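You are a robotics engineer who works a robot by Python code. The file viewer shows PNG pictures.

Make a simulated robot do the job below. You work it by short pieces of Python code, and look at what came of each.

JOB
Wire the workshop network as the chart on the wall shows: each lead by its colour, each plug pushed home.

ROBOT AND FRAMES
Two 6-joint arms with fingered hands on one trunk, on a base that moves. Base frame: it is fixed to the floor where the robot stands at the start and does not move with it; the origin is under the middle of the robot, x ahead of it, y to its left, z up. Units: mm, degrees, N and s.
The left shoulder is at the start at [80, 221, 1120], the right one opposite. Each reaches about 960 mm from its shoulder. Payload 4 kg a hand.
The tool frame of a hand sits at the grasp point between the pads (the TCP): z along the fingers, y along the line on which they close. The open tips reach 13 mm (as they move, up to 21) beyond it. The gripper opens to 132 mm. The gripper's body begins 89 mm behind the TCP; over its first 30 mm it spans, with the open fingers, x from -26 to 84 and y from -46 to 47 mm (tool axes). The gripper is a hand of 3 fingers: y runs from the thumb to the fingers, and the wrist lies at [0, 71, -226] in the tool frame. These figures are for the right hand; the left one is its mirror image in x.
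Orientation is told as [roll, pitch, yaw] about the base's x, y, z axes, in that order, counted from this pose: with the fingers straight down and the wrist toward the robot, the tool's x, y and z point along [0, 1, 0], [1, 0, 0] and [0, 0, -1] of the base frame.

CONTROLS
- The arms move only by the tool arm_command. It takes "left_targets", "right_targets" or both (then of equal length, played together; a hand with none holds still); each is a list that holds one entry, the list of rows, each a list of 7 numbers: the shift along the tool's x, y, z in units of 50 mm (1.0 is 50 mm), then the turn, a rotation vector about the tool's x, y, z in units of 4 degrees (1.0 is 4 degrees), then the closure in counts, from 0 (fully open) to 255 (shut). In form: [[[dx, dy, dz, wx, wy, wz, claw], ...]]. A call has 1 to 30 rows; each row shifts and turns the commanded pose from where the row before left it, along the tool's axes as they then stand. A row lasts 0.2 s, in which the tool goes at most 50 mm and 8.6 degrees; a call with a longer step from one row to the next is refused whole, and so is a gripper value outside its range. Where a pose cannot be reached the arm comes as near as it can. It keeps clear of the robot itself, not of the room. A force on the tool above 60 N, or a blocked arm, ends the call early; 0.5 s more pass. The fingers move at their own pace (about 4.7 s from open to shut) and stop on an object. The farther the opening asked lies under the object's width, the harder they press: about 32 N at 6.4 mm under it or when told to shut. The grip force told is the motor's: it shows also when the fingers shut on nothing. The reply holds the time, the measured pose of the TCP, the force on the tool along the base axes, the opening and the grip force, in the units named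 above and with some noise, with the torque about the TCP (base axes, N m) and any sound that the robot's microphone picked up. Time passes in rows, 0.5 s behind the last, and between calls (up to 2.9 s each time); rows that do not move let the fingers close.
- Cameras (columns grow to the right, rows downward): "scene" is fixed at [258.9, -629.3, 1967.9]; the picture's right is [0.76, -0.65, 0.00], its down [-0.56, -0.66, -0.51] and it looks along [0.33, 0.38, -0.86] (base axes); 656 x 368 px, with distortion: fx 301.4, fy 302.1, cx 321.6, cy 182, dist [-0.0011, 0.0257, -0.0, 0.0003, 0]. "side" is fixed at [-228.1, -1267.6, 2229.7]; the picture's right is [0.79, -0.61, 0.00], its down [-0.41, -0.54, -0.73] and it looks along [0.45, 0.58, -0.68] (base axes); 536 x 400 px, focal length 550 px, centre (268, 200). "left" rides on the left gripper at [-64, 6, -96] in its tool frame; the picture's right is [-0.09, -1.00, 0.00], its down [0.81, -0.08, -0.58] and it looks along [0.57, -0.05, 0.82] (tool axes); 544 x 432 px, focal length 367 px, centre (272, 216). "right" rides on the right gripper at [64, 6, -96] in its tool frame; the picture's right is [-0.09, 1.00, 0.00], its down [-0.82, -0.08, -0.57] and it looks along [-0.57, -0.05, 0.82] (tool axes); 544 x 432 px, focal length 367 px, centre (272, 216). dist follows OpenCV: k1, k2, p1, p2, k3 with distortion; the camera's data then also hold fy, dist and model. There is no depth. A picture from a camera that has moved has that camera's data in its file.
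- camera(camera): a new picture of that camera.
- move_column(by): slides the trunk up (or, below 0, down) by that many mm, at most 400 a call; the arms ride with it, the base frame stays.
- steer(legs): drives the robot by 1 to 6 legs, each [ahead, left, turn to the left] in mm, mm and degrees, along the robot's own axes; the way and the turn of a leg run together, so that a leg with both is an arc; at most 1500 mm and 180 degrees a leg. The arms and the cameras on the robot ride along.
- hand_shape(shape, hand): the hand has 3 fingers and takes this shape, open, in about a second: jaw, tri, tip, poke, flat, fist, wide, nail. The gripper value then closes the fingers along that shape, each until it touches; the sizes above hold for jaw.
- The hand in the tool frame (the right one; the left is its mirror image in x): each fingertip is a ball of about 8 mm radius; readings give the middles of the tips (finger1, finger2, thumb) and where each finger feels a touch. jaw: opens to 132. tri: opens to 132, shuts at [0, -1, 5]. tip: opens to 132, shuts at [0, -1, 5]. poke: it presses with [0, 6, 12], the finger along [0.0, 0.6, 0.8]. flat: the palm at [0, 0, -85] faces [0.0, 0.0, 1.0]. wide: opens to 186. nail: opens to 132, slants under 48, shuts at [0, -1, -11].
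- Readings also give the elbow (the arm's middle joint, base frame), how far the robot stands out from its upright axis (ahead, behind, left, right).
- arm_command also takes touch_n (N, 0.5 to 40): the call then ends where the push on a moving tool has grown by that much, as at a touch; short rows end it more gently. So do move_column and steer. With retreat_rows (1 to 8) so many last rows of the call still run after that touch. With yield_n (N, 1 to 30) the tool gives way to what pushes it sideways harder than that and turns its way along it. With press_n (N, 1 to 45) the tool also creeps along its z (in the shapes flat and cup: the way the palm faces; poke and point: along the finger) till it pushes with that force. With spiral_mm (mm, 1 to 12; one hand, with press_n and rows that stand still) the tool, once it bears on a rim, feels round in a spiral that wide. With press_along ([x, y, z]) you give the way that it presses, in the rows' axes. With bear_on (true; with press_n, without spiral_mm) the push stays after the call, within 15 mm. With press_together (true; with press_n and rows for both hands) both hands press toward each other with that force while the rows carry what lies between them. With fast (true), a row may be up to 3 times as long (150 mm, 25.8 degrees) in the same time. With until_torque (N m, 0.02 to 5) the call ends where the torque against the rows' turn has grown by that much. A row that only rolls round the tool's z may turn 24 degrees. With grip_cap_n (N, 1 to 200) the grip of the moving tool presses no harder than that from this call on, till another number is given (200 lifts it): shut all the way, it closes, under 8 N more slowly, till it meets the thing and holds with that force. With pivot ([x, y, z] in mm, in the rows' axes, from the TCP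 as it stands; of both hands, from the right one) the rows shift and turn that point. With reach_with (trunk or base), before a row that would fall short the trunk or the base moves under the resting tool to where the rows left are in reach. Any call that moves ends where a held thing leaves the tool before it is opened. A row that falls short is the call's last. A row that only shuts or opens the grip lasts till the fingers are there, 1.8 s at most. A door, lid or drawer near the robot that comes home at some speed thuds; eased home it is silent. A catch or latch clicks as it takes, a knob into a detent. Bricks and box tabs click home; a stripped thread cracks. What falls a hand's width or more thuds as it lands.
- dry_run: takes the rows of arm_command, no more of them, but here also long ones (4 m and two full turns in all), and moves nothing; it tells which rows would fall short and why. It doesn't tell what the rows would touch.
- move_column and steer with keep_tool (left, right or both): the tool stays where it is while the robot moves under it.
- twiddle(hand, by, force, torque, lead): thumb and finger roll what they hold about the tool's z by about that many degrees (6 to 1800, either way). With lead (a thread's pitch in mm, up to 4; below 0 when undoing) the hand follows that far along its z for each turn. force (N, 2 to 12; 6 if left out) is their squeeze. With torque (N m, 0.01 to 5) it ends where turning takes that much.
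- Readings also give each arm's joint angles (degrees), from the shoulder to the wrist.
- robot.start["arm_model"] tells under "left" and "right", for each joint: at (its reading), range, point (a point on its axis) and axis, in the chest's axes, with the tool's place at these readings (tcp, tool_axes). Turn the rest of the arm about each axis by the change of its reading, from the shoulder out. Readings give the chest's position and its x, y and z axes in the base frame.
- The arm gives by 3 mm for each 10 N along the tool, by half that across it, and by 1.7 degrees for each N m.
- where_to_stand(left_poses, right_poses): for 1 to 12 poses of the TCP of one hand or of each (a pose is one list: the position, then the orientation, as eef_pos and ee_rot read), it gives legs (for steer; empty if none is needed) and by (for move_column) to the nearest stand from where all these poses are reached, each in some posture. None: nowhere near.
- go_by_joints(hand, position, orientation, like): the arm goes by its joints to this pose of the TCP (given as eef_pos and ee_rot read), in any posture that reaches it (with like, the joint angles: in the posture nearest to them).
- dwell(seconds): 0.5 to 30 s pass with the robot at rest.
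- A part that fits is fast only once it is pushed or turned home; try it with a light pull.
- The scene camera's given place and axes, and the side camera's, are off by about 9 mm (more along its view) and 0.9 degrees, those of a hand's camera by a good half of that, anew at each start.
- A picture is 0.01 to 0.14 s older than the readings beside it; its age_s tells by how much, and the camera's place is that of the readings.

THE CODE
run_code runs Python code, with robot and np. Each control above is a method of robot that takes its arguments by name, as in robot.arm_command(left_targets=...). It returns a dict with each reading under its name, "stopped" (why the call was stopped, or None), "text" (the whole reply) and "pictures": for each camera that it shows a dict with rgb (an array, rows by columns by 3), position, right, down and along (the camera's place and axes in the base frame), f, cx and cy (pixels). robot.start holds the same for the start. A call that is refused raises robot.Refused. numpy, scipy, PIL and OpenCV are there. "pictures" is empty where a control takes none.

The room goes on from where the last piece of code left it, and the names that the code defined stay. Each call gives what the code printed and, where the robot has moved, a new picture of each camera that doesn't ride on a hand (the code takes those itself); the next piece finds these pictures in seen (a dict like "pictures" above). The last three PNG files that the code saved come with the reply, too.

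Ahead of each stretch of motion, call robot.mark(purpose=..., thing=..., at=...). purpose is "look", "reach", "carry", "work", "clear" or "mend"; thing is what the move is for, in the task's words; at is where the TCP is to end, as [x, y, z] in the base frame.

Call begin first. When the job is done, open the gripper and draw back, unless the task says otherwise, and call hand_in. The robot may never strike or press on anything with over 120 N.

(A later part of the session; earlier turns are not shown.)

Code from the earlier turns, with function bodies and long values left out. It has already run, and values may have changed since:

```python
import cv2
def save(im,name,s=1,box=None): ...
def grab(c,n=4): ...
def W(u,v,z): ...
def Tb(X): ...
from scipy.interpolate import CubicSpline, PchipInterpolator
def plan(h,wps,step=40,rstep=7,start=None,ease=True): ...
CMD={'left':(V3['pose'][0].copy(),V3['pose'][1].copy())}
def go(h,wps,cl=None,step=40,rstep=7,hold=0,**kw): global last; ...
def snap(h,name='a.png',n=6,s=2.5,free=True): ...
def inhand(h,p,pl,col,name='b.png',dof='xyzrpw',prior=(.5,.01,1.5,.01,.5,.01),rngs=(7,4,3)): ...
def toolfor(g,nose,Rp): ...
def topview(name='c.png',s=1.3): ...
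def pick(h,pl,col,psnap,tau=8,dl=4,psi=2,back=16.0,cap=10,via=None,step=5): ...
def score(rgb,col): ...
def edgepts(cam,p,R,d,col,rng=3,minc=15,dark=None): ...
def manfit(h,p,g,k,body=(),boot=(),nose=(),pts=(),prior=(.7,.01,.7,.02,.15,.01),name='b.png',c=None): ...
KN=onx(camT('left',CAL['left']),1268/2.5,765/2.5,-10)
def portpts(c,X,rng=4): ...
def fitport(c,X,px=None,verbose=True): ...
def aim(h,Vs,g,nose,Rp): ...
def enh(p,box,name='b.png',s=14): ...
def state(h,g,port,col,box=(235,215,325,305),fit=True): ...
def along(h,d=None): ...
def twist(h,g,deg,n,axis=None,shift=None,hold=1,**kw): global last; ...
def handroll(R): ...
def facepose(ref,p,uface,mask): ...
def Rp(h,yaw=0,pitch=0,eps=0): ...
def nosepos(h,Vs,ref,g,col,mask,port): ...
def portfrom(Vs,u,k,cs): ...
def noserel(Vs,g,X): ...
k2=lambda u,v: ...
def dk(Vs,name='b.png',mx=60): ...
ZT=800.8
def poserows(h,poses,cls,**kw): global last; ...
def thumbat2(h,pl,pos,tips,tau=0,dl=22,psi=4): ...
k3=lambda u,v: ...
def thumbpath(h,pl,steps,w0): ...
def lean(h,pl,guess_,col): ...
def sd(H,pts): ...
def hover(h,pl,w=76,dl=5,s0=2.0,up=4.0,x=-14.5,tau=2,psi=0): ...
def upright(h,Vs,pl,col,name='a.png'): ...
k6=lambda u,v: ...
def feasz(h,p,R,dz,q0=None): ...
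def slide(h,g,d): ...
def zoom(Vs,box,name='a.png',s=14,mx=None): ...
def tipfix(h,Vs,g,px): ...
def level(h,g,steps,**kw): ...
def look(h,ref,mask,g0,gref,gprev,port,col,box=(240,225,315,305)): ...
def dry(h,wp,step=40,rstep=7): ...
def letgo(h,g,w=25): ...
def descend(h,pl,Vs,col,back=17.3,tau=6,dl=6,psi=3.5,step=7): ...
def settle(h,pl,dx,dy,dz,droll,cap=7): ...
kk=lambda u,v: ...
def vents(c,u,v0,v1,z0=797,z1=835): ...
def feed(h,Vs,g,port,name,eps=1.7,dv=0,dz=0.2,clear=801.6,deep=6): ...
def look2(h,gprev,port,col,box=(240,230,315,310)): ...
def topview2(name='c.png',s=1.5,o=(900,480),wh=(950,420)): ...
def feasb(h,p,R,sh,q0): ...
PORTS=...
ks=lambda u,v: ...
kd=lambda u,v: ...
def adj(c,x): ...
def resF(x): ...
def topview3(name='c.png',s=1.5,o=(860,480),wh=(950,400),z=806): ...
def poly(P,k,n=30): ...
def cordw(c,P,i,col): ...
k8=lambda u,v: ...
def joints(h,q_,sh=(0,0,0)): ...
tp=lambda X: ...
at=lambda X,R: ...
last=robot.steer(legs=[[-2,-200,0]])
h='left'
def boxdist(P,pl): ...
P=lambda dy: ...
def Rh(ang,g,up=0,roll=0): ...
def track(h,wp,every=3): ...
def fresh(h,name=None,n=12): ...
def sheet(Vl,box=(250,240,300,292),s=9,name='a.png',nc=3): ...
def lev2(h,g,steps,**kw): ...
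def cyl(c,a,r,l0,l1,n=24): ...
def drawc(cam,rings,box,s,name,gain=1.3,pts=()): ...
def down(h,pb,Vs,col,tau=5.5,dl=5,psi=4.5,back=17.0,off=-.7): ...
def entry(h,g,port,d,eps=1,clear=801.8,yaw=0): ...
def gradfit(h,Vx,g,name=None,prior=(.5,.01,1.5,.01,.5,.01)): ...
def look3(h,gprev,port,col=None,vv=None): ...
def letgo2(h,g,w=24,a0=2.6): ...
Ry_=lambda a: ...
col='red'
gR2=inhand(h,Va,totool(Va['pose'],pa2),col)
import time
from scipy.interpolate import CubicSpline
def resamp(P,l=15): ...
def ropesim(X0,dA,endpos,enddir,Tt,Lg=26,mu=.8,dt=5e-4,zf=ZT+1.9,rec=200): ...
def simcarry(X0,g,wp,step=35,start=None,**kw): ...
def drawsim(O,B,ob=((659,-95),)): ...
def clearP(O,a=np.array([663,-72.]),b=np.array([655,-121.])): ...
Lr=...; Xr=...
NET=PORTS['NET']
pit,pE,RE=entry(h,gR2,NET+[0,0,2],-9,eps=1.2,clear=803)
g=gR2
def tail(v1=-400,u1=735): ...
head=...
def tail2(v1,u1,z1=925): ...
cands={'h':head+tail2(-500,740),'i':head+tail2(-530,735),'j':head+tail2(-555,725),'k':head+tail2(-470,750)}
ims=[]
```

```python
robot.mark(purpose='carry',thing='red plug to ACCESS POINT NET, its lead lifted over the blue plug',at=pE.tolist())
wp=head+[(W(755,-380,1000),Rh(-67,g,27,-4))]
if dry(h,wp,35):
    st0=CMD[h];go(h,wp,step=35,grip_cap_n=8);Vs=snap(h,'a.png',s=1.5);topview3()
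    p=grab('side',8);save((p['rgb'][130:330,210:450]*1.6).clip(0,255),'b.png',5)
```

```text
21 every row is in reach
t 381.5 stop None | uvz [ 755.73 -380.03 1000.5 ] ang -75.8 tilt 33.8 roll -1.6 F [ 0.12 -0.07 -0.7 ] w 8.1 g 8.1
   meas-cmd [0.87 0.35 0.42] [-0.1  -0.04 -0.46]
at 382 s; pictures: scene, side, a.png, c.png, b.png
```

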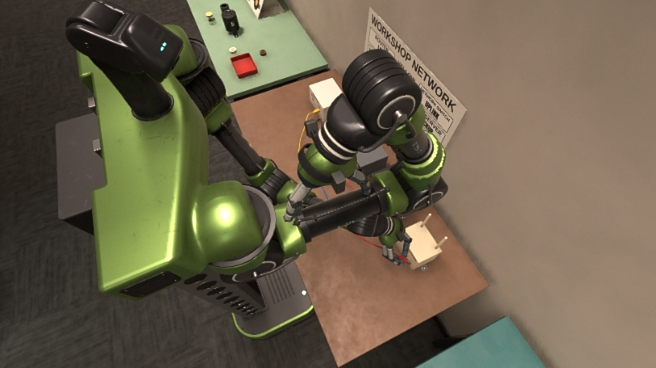

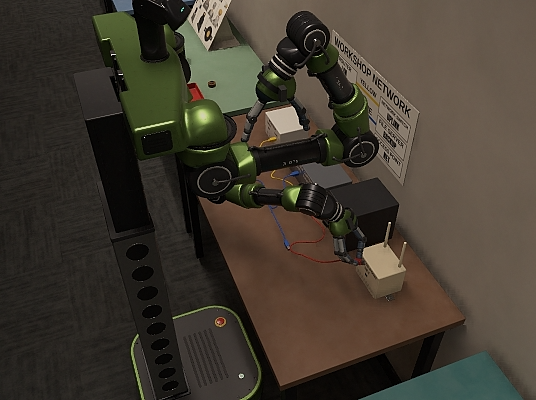

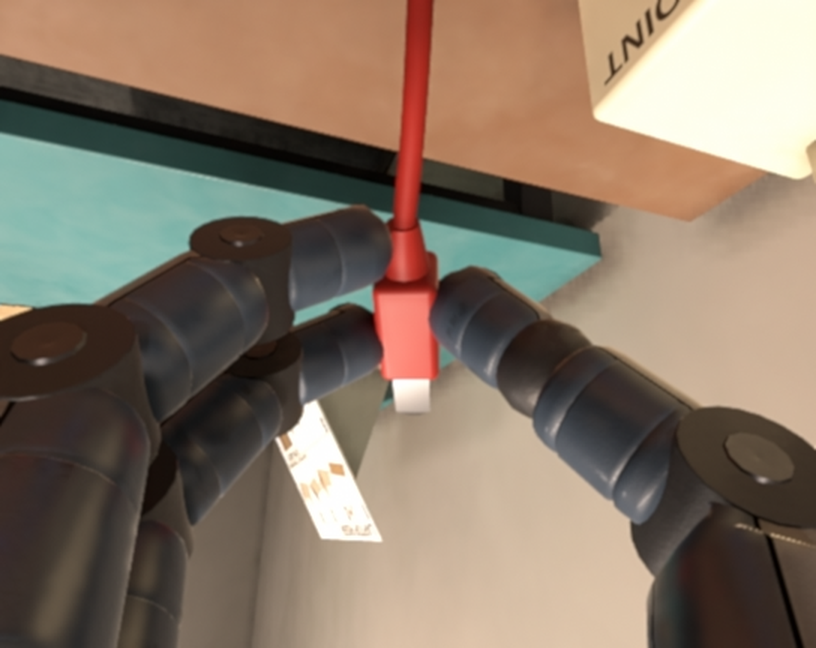

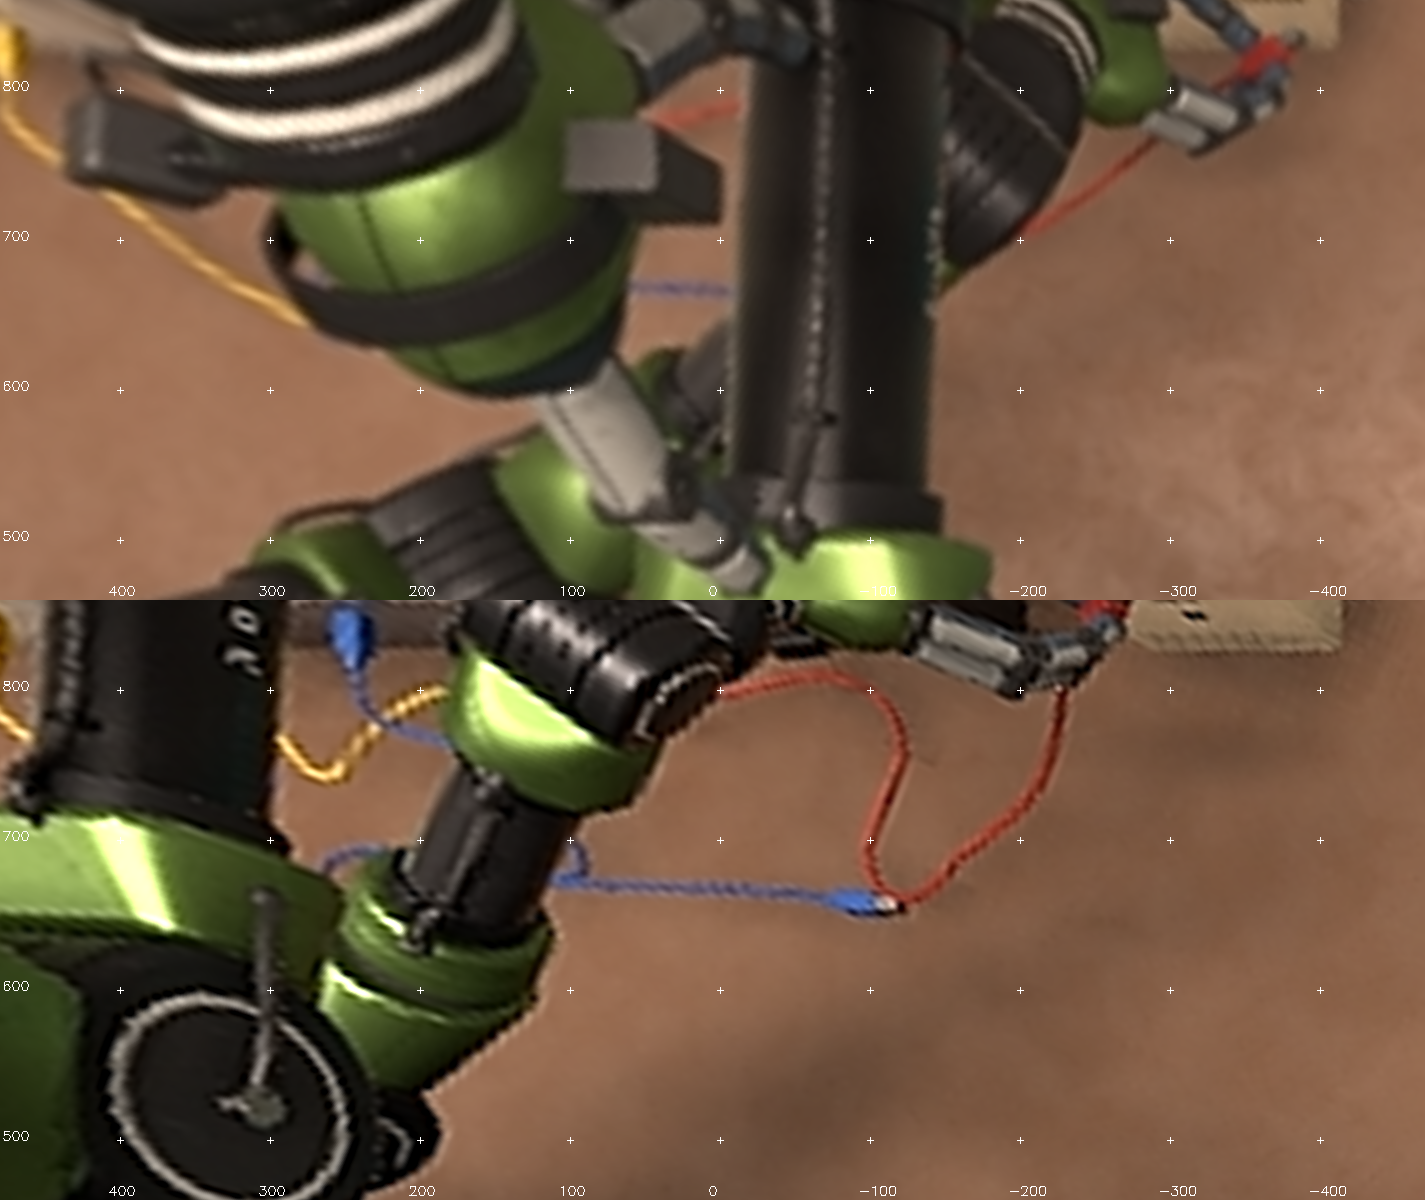

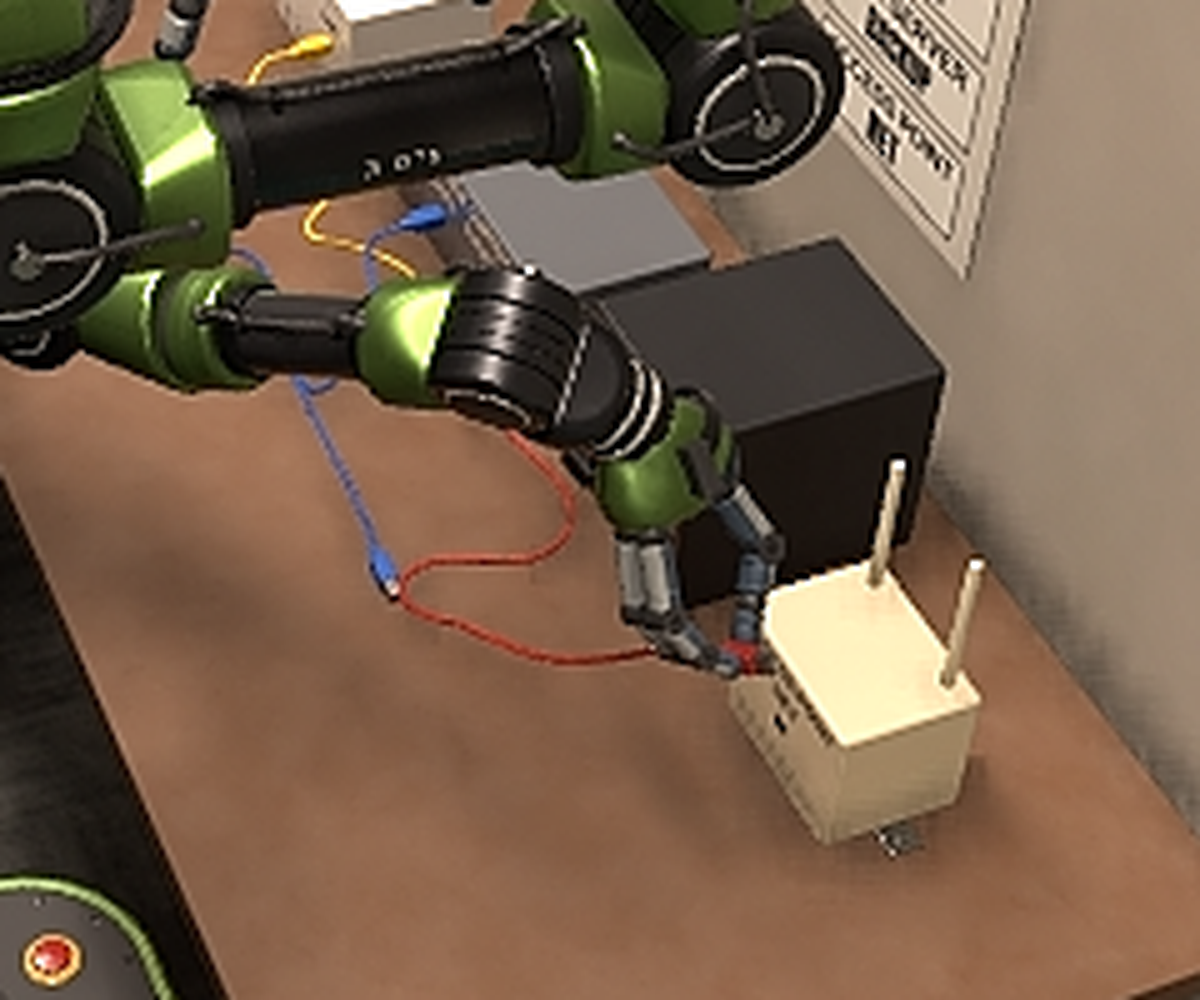

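```python
wp_head=wp
obs=np.array([(778,45),(790,-12),(799,-5),(808,-67),(797,-100),(765,-122),(727,-110),(690,-98),(662,-120),(672,-145)])
ims=[];best=[]
for Lg,mu in ((38,.5),(38,.8),(44,.8),(44,.5),(50,.8),(35,.35)):
    O,ten,B=simcarry(Xr,g,wp_head,start=st0,Lg=Lg,mu=mu,dt=2.5e-4,rec=400);D=resamp(O[-1],3)[0];e=np.mean([np.linalg.norm(D[:,:2]-o,axis=1).min() for o in obs]);print(Lg,mu,e.round(1));best.append((e,Lg,mu,O[-1]))
    im=drawsim(O,B)
    for o in obs: cv2.circle(im,(int(200-o[1]),int(850-o[0])),3,(0,0,0),-1)
    ims.append(im[:270,100:780])
save(np.vstack([np.hstack(ims[i:i+2]) for i in range(0,len(ims),2)]),'a.png',1.05)
```

```text
38 0.5 18.4
38 0.8 19.7
44 0.8 18.3
44 0.5 17.5
50 0.8 17.5
35 0.35 18.4
at 382 s; pictures: a.png
```

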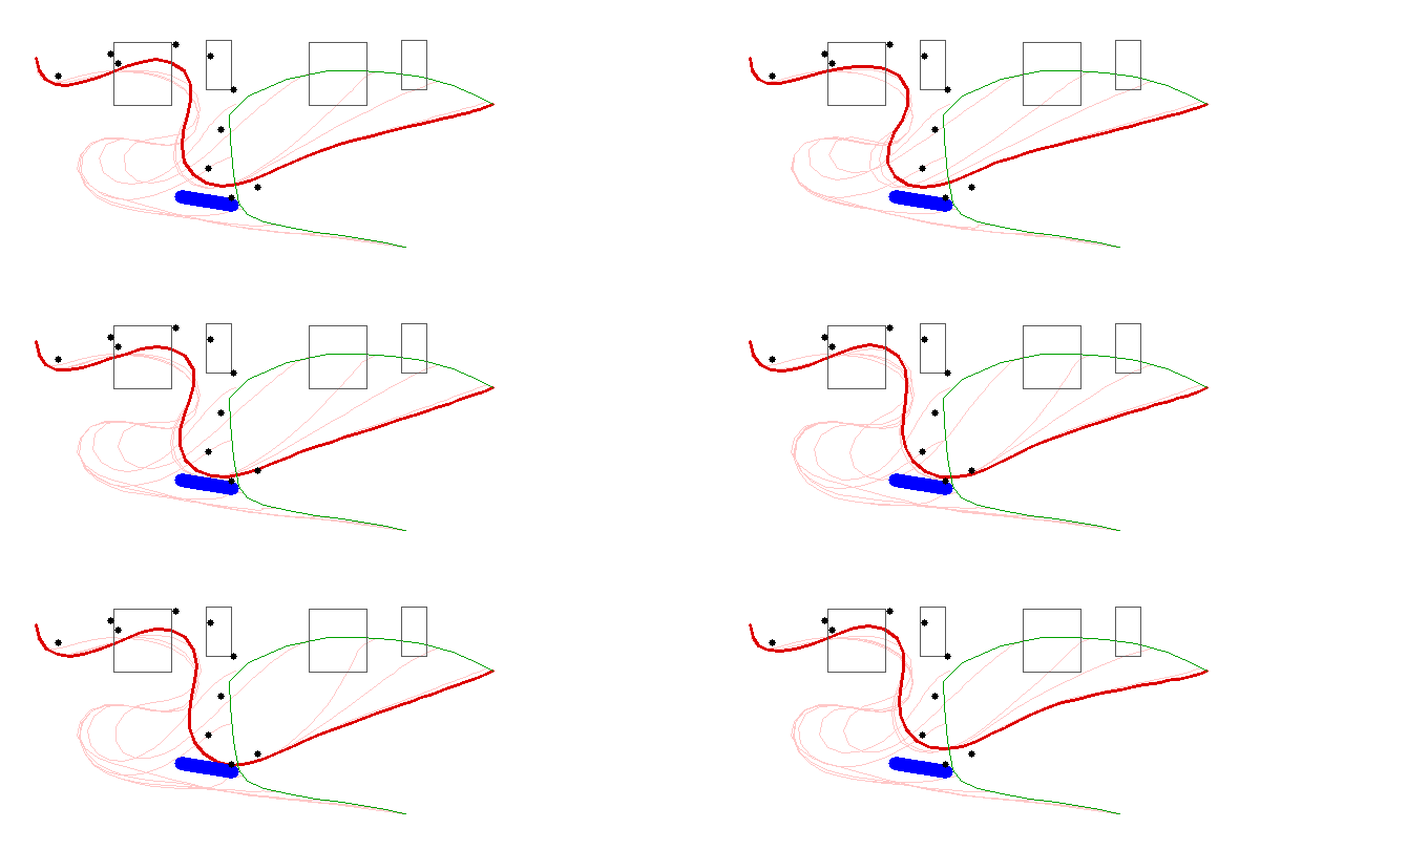

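```python
p0,Ra=CMD[h];Bn=Tb(p0+Ra@(g[0]-35.9*g[1][:,0]));print(Bn)
Xr2,Lr2=resamp([(794.7,66,849.65),(778,62,843),(771,44,823),(782,10,805),(796,-25,803),(805,-67,803),(795,-102,803),(765,-122,803),(727,-110,803),(690,-98,803),(665,-118,803),(672,-150,803),(690,-200,810),(712,-260,850),(732,-315,925),Bn-20*Tb(Ra@g[1][:,0])-[0,0,3],Bn]);print(Lr2)
def tail3(u1,v1,z1=905): return [(W((u1+755)/2,-480,950),Rh(-75,g,24,-4)),(W(u1,v1,z1),Rh(-55,g,18,-12)),(W((u1+770)/2,-445,893),Rh(-18,g,4,-34)),(W(770,-358,876),Rh(-1,g,-3,-60)),(pE,RE)]
cands={'a':tail3(680,-550),'b':tail3(630,-545),'c':tail3(590,-530),'d':tail3(640,-575)}
ims=[]
for k,wp in cands.items():
    for X0 in (Xr2,best[3][3]):
        O,ten,B=simcarry(X0,g,wp,Lg=42,mu=.6,dt=2.5e-4,rec=400);print(k,len(B),clearP(O[8:]),'maxdist %.0f'%np.linalg.norm(B-Xr[0],axis=1).max());ims.append(drawsim(O,B)[:290,100:790])
    dry(h,wp,35)
save(np.vstack([np.hstack(ims[i:i+2]) for i in range(0,len(ims),2)]),'a.png',1.05)
```

```text
[ 750.12 -369.28  985.98]
700.2087964011827
a 25 (np.float64(23.5), np.float64(85.9)) maxdist 618
a 25 (np.float64(7.5), np.float64(67.0)) maxdist 618
24 left hand would fall short: row 8 (row 8: the arm is stretched; short by 4.0 mm and 5.0 degrees; another posture of the arm reaches the last pose; with reach_with the robot looks for a place from which the rows are in reach)
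left fingertips at the last pose, as now bent (base frame): [[652.0, -547.0, 868.0], [676.0, -552.0, 867.0], [664.0, -547.0, 843.0]]
b 26 (np.float64(23.0), np.float64(87.2)) maxdist 627
b 26 (np.float64(6.1), np.float64(66.9)) maxdist 627
25 every row is in reach
c 25 (np.float64(23.2), np.float64(84.4)) maxdist 625
c 25 (np.float64(6.7), np.float64(63.2)) maxdist 625
24 every row is in reach
d 26 (np.float64(22.9), np.float64(96.2)) maxdist 651
d 26 (np.float64(5.1), np.float64(76.4)) maxdist 651
25 left hand would fall short: row 8, 9 (row 8: the arm is stretched; short by 12.0 mm and 3.0 degrees; another posture of the arm reaches the last pose; with reach_with the robot looks for a place from which the rows are in reach)
left fingertips at the last pose, as now bent (base frame): [[653.0, -547.0, 868.0], [676.0, -552.0, 867.0], [665.0, -547.0, 843.0]]
at 382 s; pictures: scene, side, a.png
```

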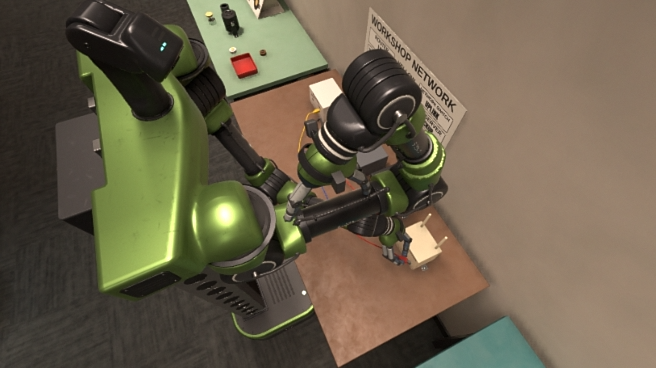

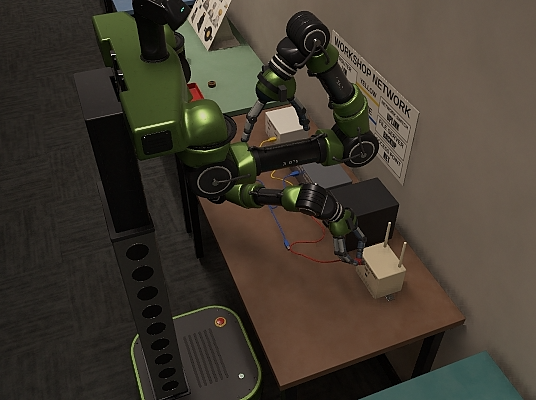

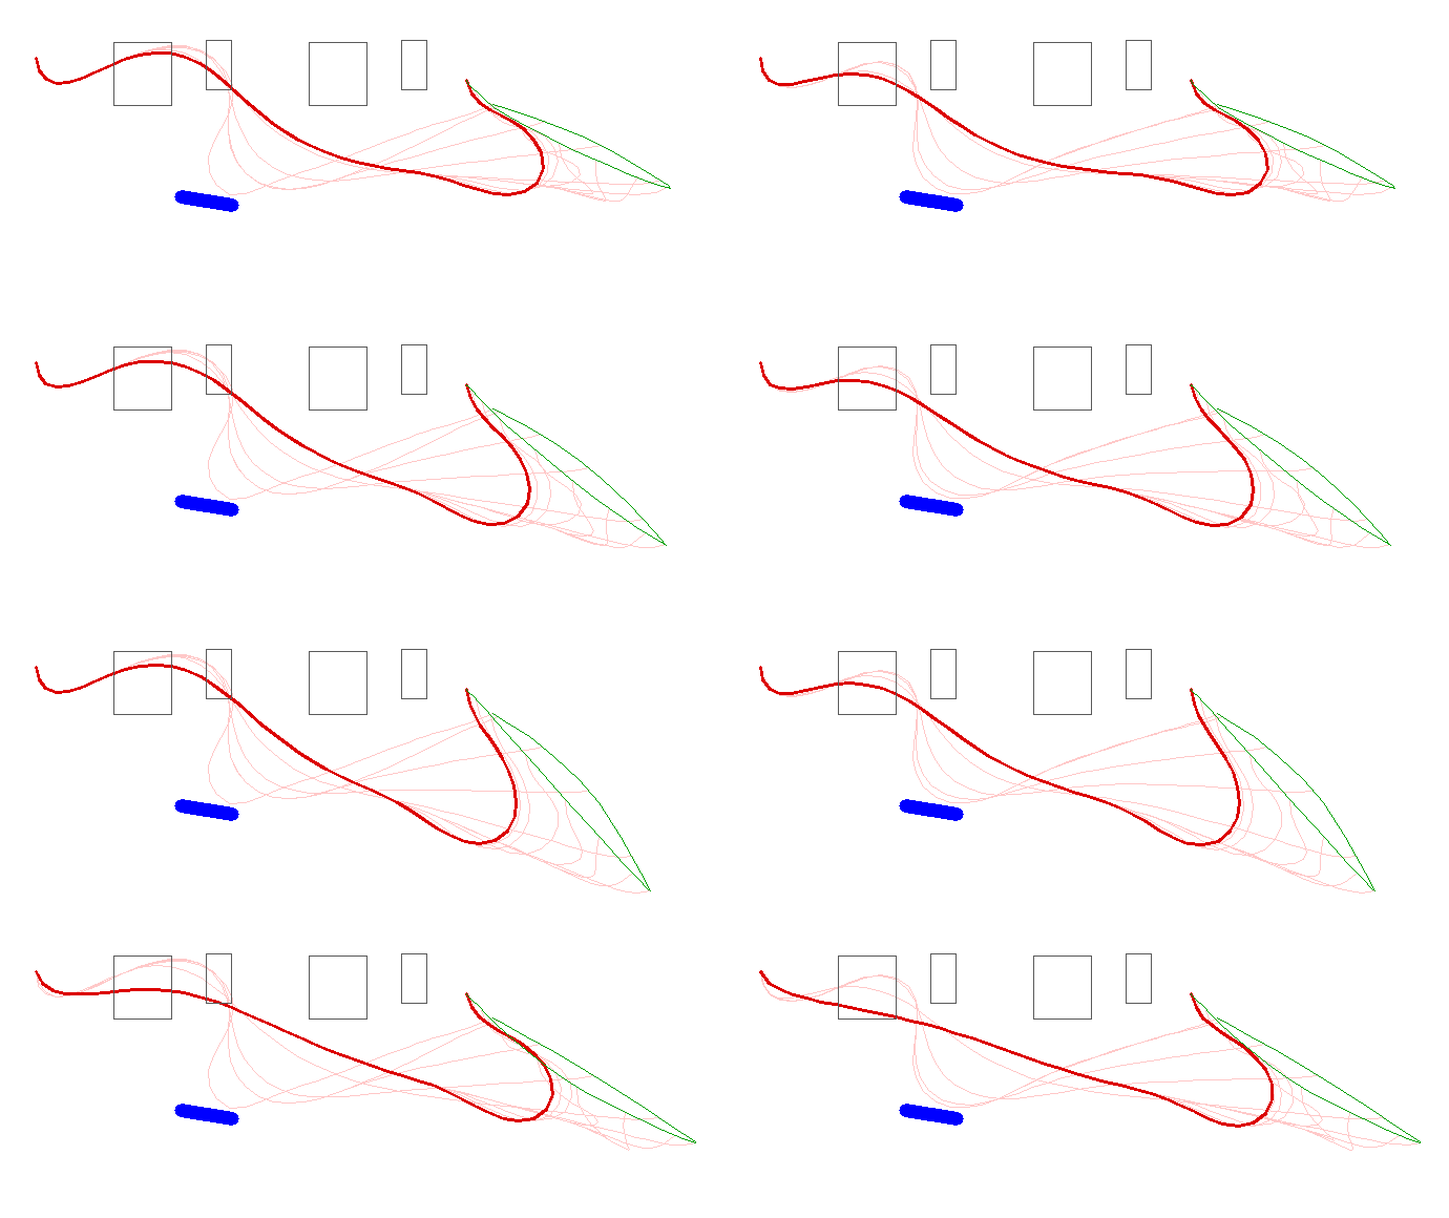

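```python
wp=[(W(680,-475,950),Rh(-75,g,25,-4)),(W(595,-537,905),Rh(-72,g,20,-8))]
if dry(h,wp,35):
    go(h,wp,step=35);topview3(wh=(1100,400),s=1.3)
    p=grab('side',8);save((p['rgb'][150:350,210:450]*1.6).clip(0,255),'b.png',5)
    p0,Ra=CMD[h];Bn=Tb(p0+Ra@(g[0]-35.9*g[1][:,0]));print(Bn,np.linalg.norm(Bn-Xr[0]))
```

```text
8 every row is in reach
t 383.6 stop None | uvz [ 595.19 -535.65  903.8 ] ang -79.4 tilt 27.6 roll 2.8 F [-0.15  0.16 -0.2 ] w 7.0 g 8.2
   meas-cmd [ 0.93  1.91 -1.36] [-0.26 -0.25 -0.17]
[ 590.09 -524.5   892.55] 626.4132488523002
at 384 s; pictures: scene, side, c.png, b.png
```

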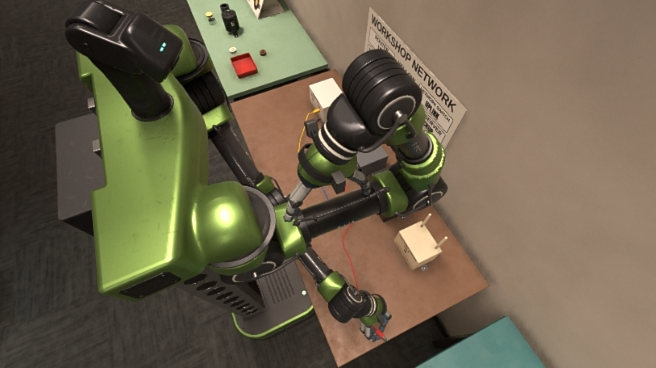

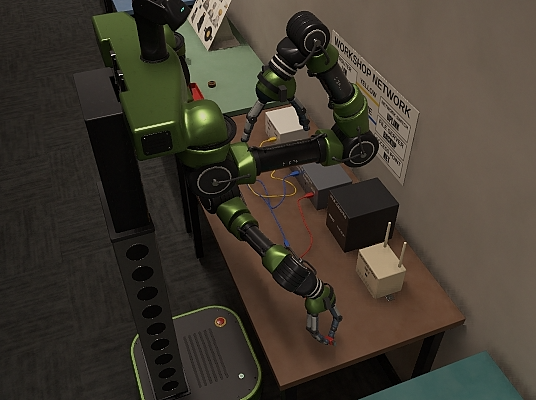

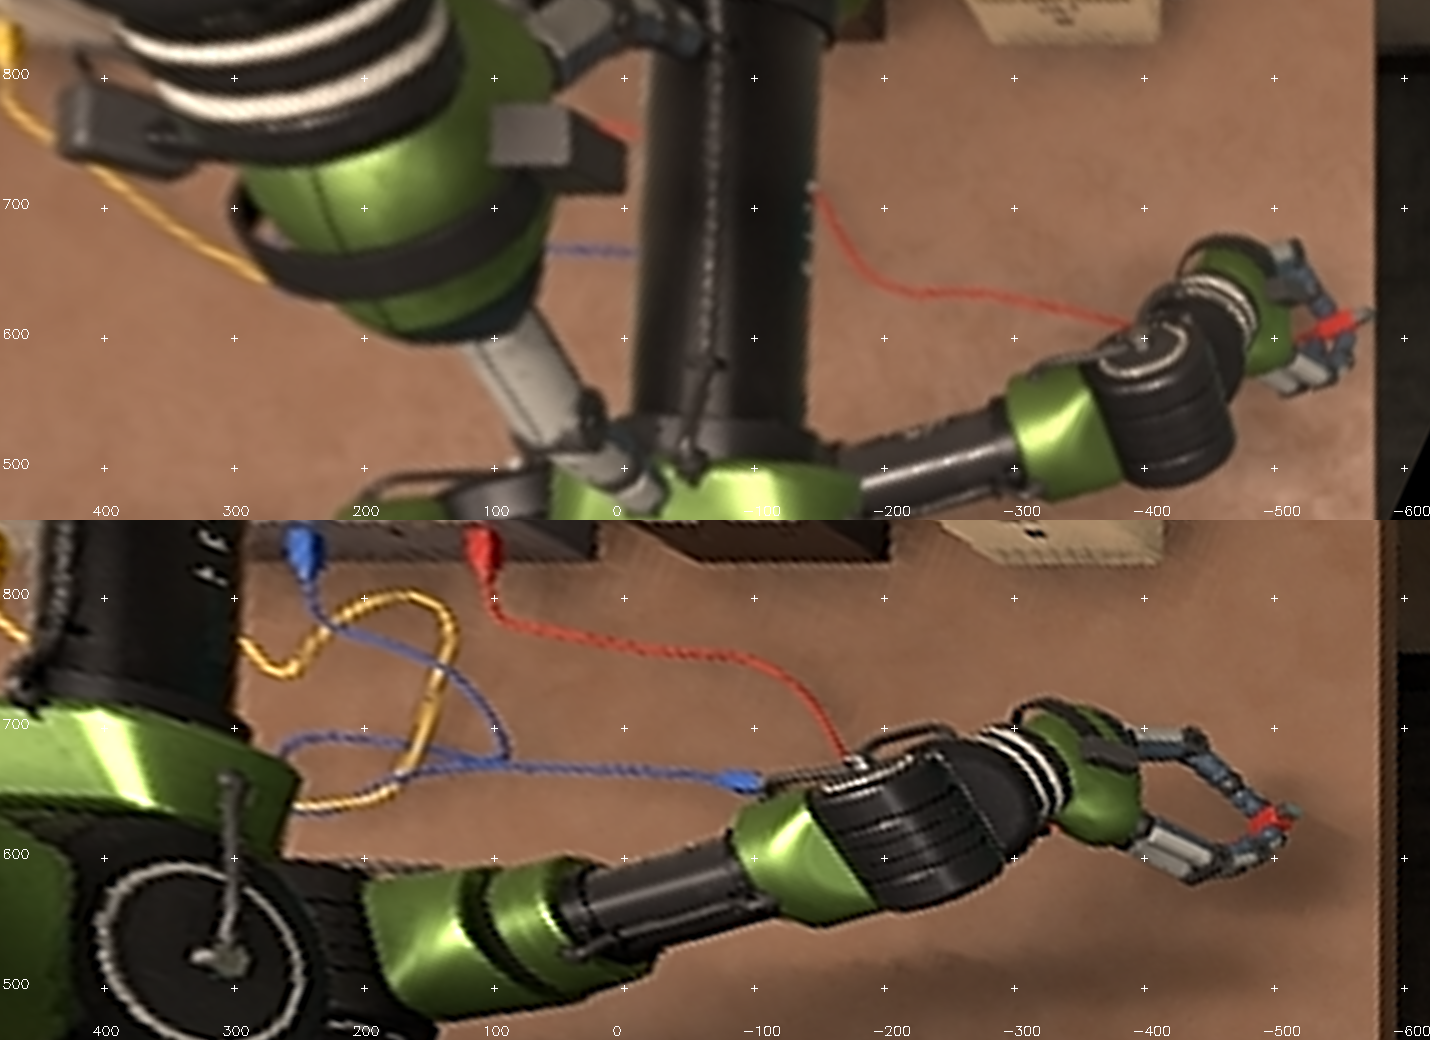

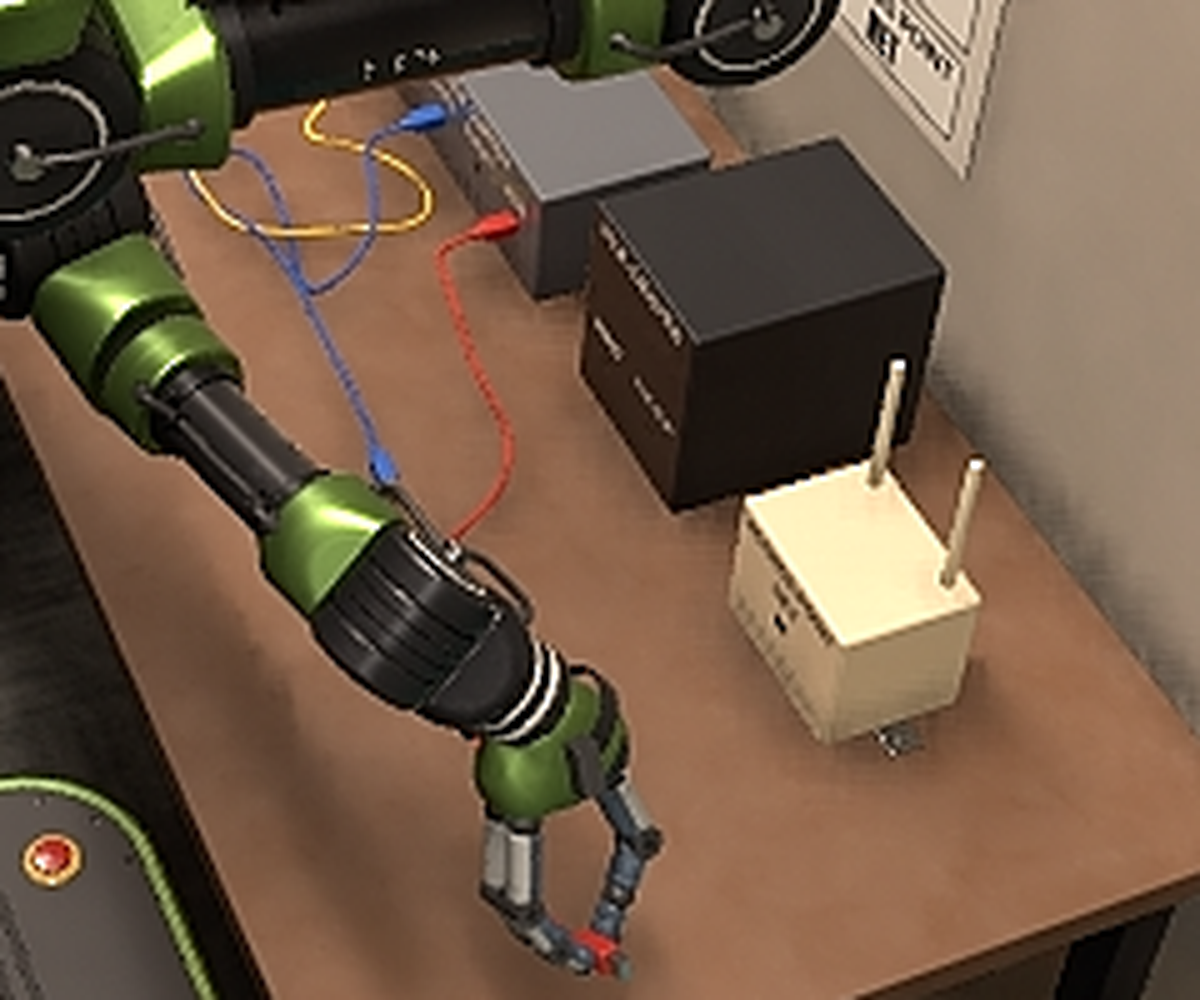

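```python
Vs=fresh(h);g=inhand(h,Vs,gR2,col);g=gradfit(h,Vs,g)
pit,pE,RE=entry(h,g,NET+[0,0,2],-10,eps=1.2,clear=803.5);print(pit,Tb(pE),Tb(RE.T))
wp=[(W(680,-440,893),Rh(-28,g,6,-30)),(W(762,-356,877),Rh(-2,g,-3,-60)),(pE,RE)]
if dry(h,wp,35):
    robot.mark(purpose='carry',thing='red plug to ACCESS POINT NET',at=pE.tolist())
    go(h,wp,step=35);Vs,g1=look3(h,g,NET);save(Vs['rgb'],'b.png',2.5)
```

```text
pose-cmd [ 1.68  2.47 -1.52] spread [0. 0. 0.]
fit xyzrpw [-0.43 -0.5  -2.07  2.4   6.    0.66] res 0.18 [60]
in hand: front [17.8  -2.68  5.85] psi,tau,delta [ 6.53  0.73 -0.98] 
tips in plug frame [[-31.3, 10.0, -0.7], [-7.0, 13.7, 0.2], [-16.4, -12.7, -1.8]]
crop 228 120 7
grad: front [16.59 -2.67  6.45] psi,tau,delta [ 6.94  0.95 -1.15] res 0.09 83
plug front [ 602.21 -551.57  905.28] ang -71.7 pitch 26.1 roll 5.5
13.25 [ 791.76 -338.28  859.1 ] [[ 0.99  0.01 -0.11]
 [ 0.11 -0.    0.99]
 [ 0.01 -1.   -0.  ]]
18 every row is in reach
t 387.7 stop stopped in row 18 (left hand): the arm was blocked (hand on something outside); the commanded pose is now the measured one | uvz [ 784.01 -343.14  866.2 ] ang -0.3 tilt -3.5 roll 79.7 F [0.26 0.18 0.3 ] w 8.1 g 8.4
   meas-cmd [-7.61 -4.38  6.79] [ 9.51 -2.8  -1.96]
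pose-cmd [ 0.14  0.48 -0.31] spread [0. 0. 0.]
grad: front [16.6  -2.38  6.46] psi,tau,delta [ 6.9   1.28 -3.73] res 0.14 68
plug front [ 800.61 -348.26  861.17] ang -0.0 pitch -10.4 roll 76.5
crop 226 115 7
plug front [ 800.61 -348.26  861.17] ang -0.0 pitch -10.4 roll 76.5
nose-port [-17.2   -3.77   9.16]
[808.1 813.2 818.2 823.3] handroll 80.4 knuckle 817.5 [[-30.2, 9.5, -1.7], [-6.6, 13.5, -1.1], [-14.7, -11.6, -2.9]]
at 388 s; pictures: scene, side, a.png, c.png, b.png
```

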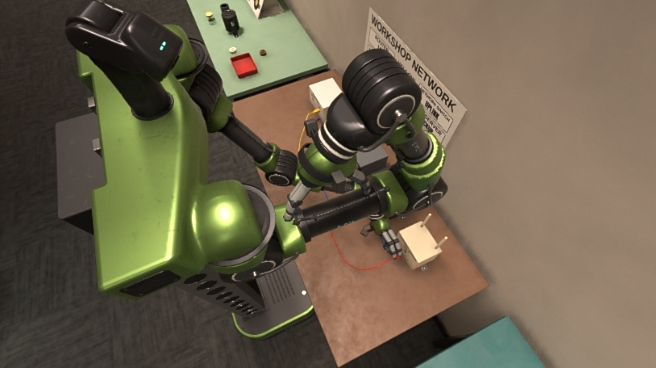

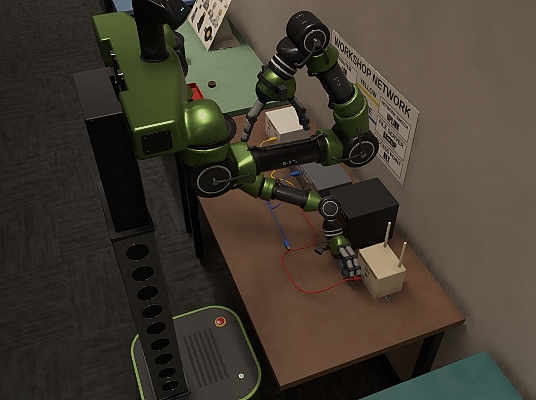

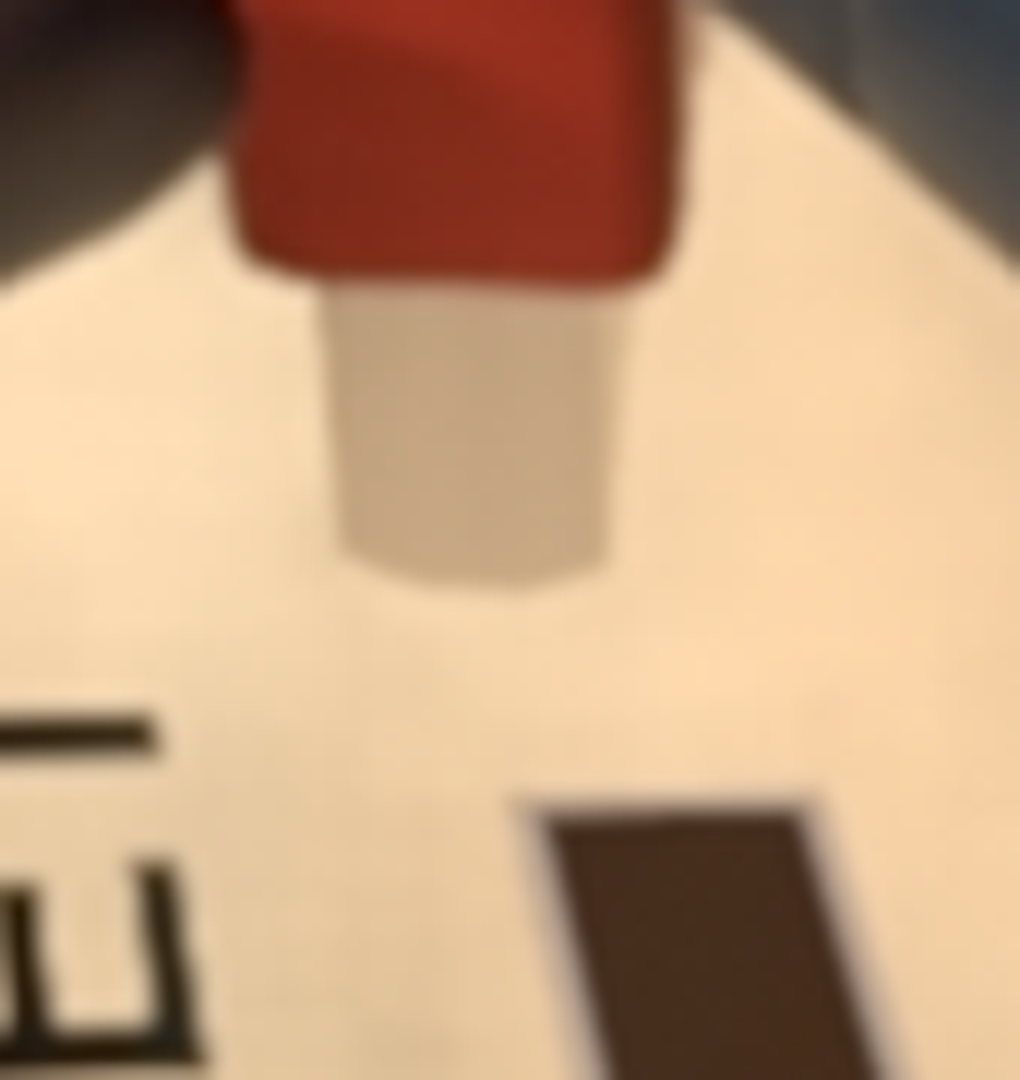

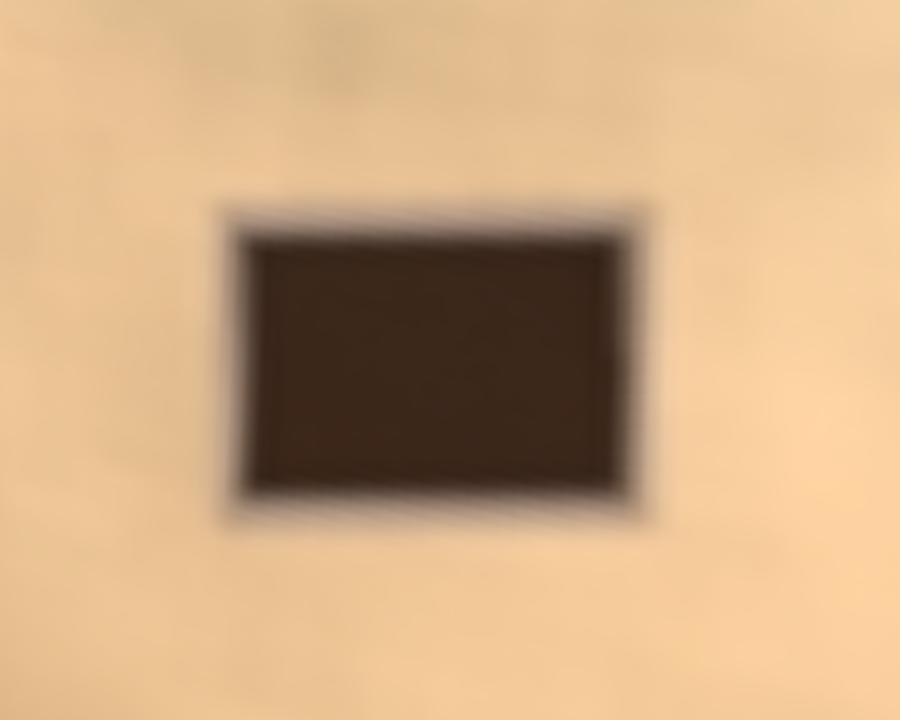

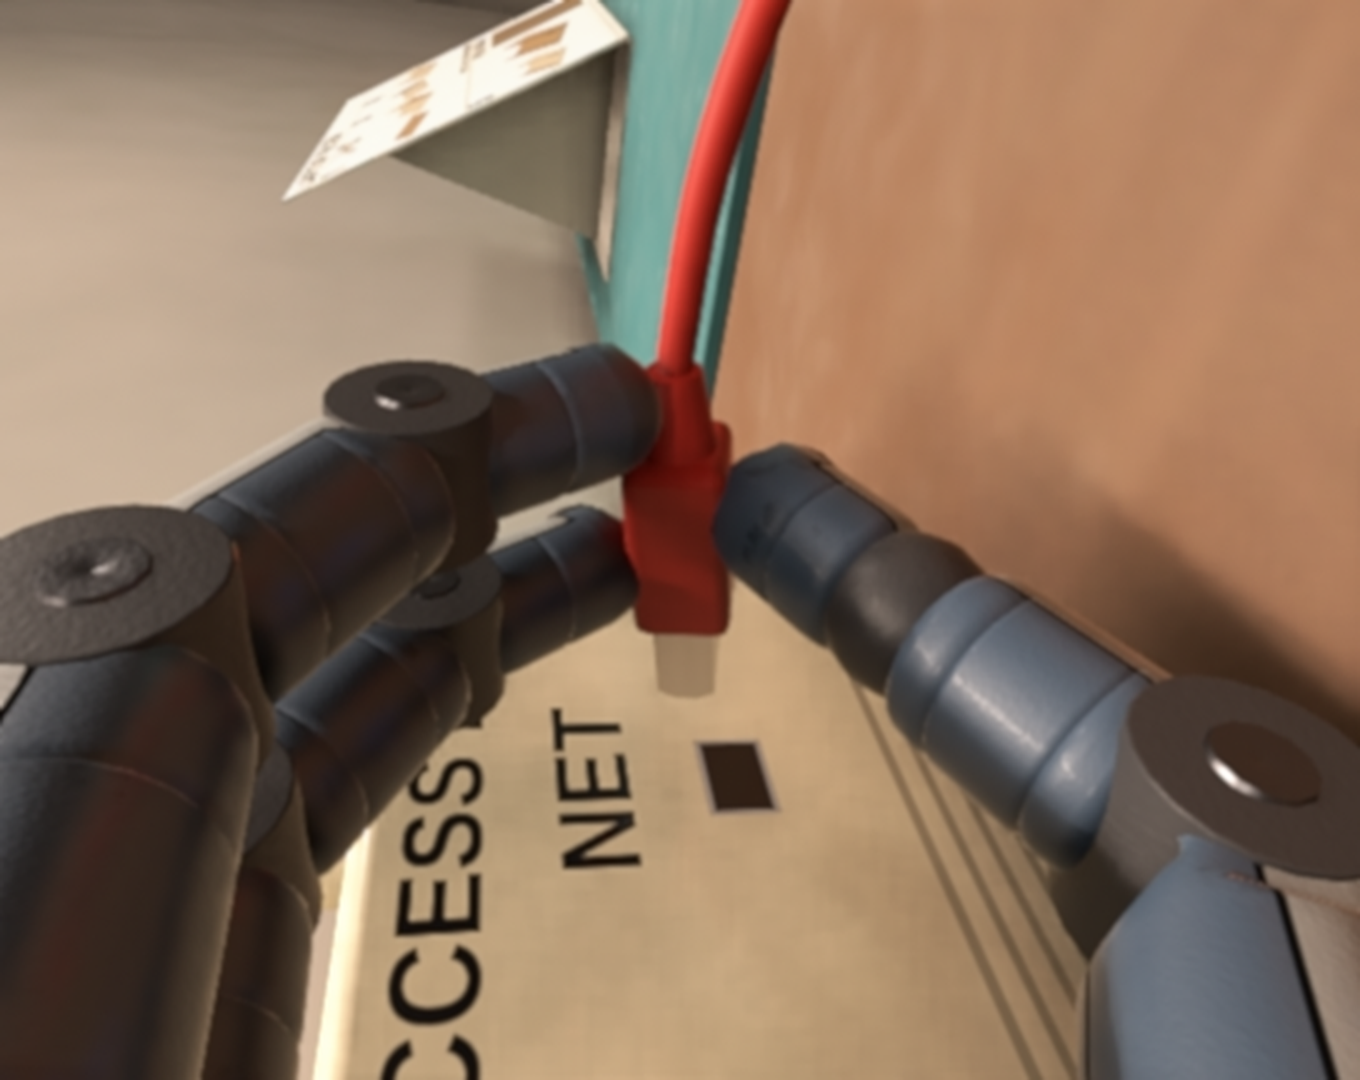

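```python
print(last['text'])
P_,A_=joints(h,last[h+'_joint angles']);print(Tb(P_).round(0));print(Tb(A_).round(2))
print('wrist',Tb(Vs['pose'][0]+Vs['pose'][1]@np.array([0,71,-226.])))
for n_ in ('VB1','VB2','VP20','VP21','VP22','VP23'):
    v_=globals()[n_];print(n_,Tb(v_['pose'][0]),Tb(v_['pose'][1][:,0]),'handroll %.1f knuckle %.1f'%(handroll(v_['pose'][1]),(v_['pose'][0]+v_['pose'][1]@KN)[2]-9.4))
for pit in (12,14,16,18,20):
    p,R=toolfor(g1,NET+[1,0,-.5],Rp(h,5.5,pit,0.5));print(pit,Tb(p),'knuckle %.1f'%((p+R@KN)[2]-9.4),'wrist',Tb(p+R@np.array([0,71,-226.])))
p=grab('side',10);save((p['rgb'][160:310,260:420]*1.9).clip(0,255),'b.png',7)
p=grab('scene',10);save((p['rgb'][130:280,300:460]*1.3).clip(0,255),'c.png',6)
```

```text
time: 387.7
left_eef_pos: [658.1, -547.1, 866.2]
left_ee_rot: [-19.7, -79.7, -87.0]
left_contact_force: [0.3, 0.1, 0.3]
left_wrist_torque: [0.01, -0.02, 0.01]
left_width: 8.1
left_gripper_force: 8.4
left_shape: tip
left_fingertips: [[-12.2, 10.8, 5.0], [11.7, 11.9, 6.2], [0.7, -11.9, 2.6]]
left_touch: [[-11.1, 5.9, 6.9], [10.9, 6.0, 4.9], [1.1, -5.4, 3.6]]
left_joint angles: [-32.8, 24.0, 0.0, 53.6, 40.2, -62.3, -71.0]
left_elbow: [505.7, -101.3, 1086.4]
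right_eef_pos: [420.2, -444.1, 1475.3]
right_ee_rot: [0.0, 0.2, -15.8]
right_contact_force: [1.2, 0.3, 0.6]
right_wrist_torque: [-0.02, -0.02, -0.02]
right_width: 131.9
right_gripper_force: 0.1
right_shape: jaw
right_fingertips: [[12.2, 74.7, 4.8], [-12.3, 74.2, 4.4], [0.3, -74.3, 4.3]]
right_joint angles: [2.9, 80.4, 0.0, 130.0, 2.0, 109.6, -1.5]
right_elbow: [616.8, -505.1, 1386.3]
left joints allow a turn about the tool's z of: [60.0, -40.0]
the left wrist leant on something, up to 24 N
trunk travel left (down, up): [-665.0, 175.0]
robot x, y, heading: [244.1, -149.6, -15.5]
stands out: [566.0, 290.0, 319.0, 297.0]
chest position: [248.0, -153.3, 1412.6]
chest axes: [[0.9622, -0.2722, -0.0024], [0.2722, 0.9622, 0.0004], [0.0022, -0.0011, 1.0]]
stops so far: 1
stopped in row 18 (left hand): the arm was blocked (hand on something outside); the commanded pose is now the measured one
[[ 356.  141. 1517.]
 [ 356.  142. 1413.]
 [ 514.   42. 1086.]
 [ 598.  -11. 1025.]
 [ 789. -133.  975.]
 [ 786. -179.  922.]]
[[-0.   -0.    1.  ]
 [-0.54 -0.84 -0.  ]
 [-0.54 -0.84 -0.  ]
 [-0.82  0.52  0.21]
 [-0.29 -0.72  0.63]
 [ 0.05  0.65  0.76]]
wrist [ 792.13 -131.24  973.1 ]
VB1 [810.34 207.99 848.76] [0.99 0.11 0.05] handroll 82.9 knuckle 798.6
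VB2 [812.8  207.99 850.08] [0.99 0.1  0.05] handroll 82.9 knuckle 799.9
VP20 [805.34  71.24 852.98] [0.99 0.09 0.13] handroll 78.1 knuckle 807.2
VP21 [804.92  72.04 850.42] [0.99 0.11 0.11] handroll 82.9 knuckle 800.5
VP22 [811.34  72.96 849.48] [0.99 0.1  0.11] handroll 82.1 knuckle 800.2
VP23 [810.72  73.28 850.99] [0.99 0.1  0.09] handroll 81.8 knuckle 801.8
12 [ 802.03 -341.09  855.32] knuckle 797.4 wrist [ 780.31 -112.53  913.68]
14 [ 802.26 -341.07  856.33] knuckle 798.7 wrist [ 782.57 -112.31  914.65]
16 [ 802.53 -341.04  857.34] knuckle 799.9 wrist [ 784.86 -112.09  915.54]
18 [ 802.83 -341.01  858.33] knuckle 801.3 wrist [ 787.18 -111.87  916.34]
20 [ 803.17 -340.98  859.31] knuckle 802.6 wrist [ 789.53 -111.64  917.07]
at 388 s; pictures: b.png, c.png
```

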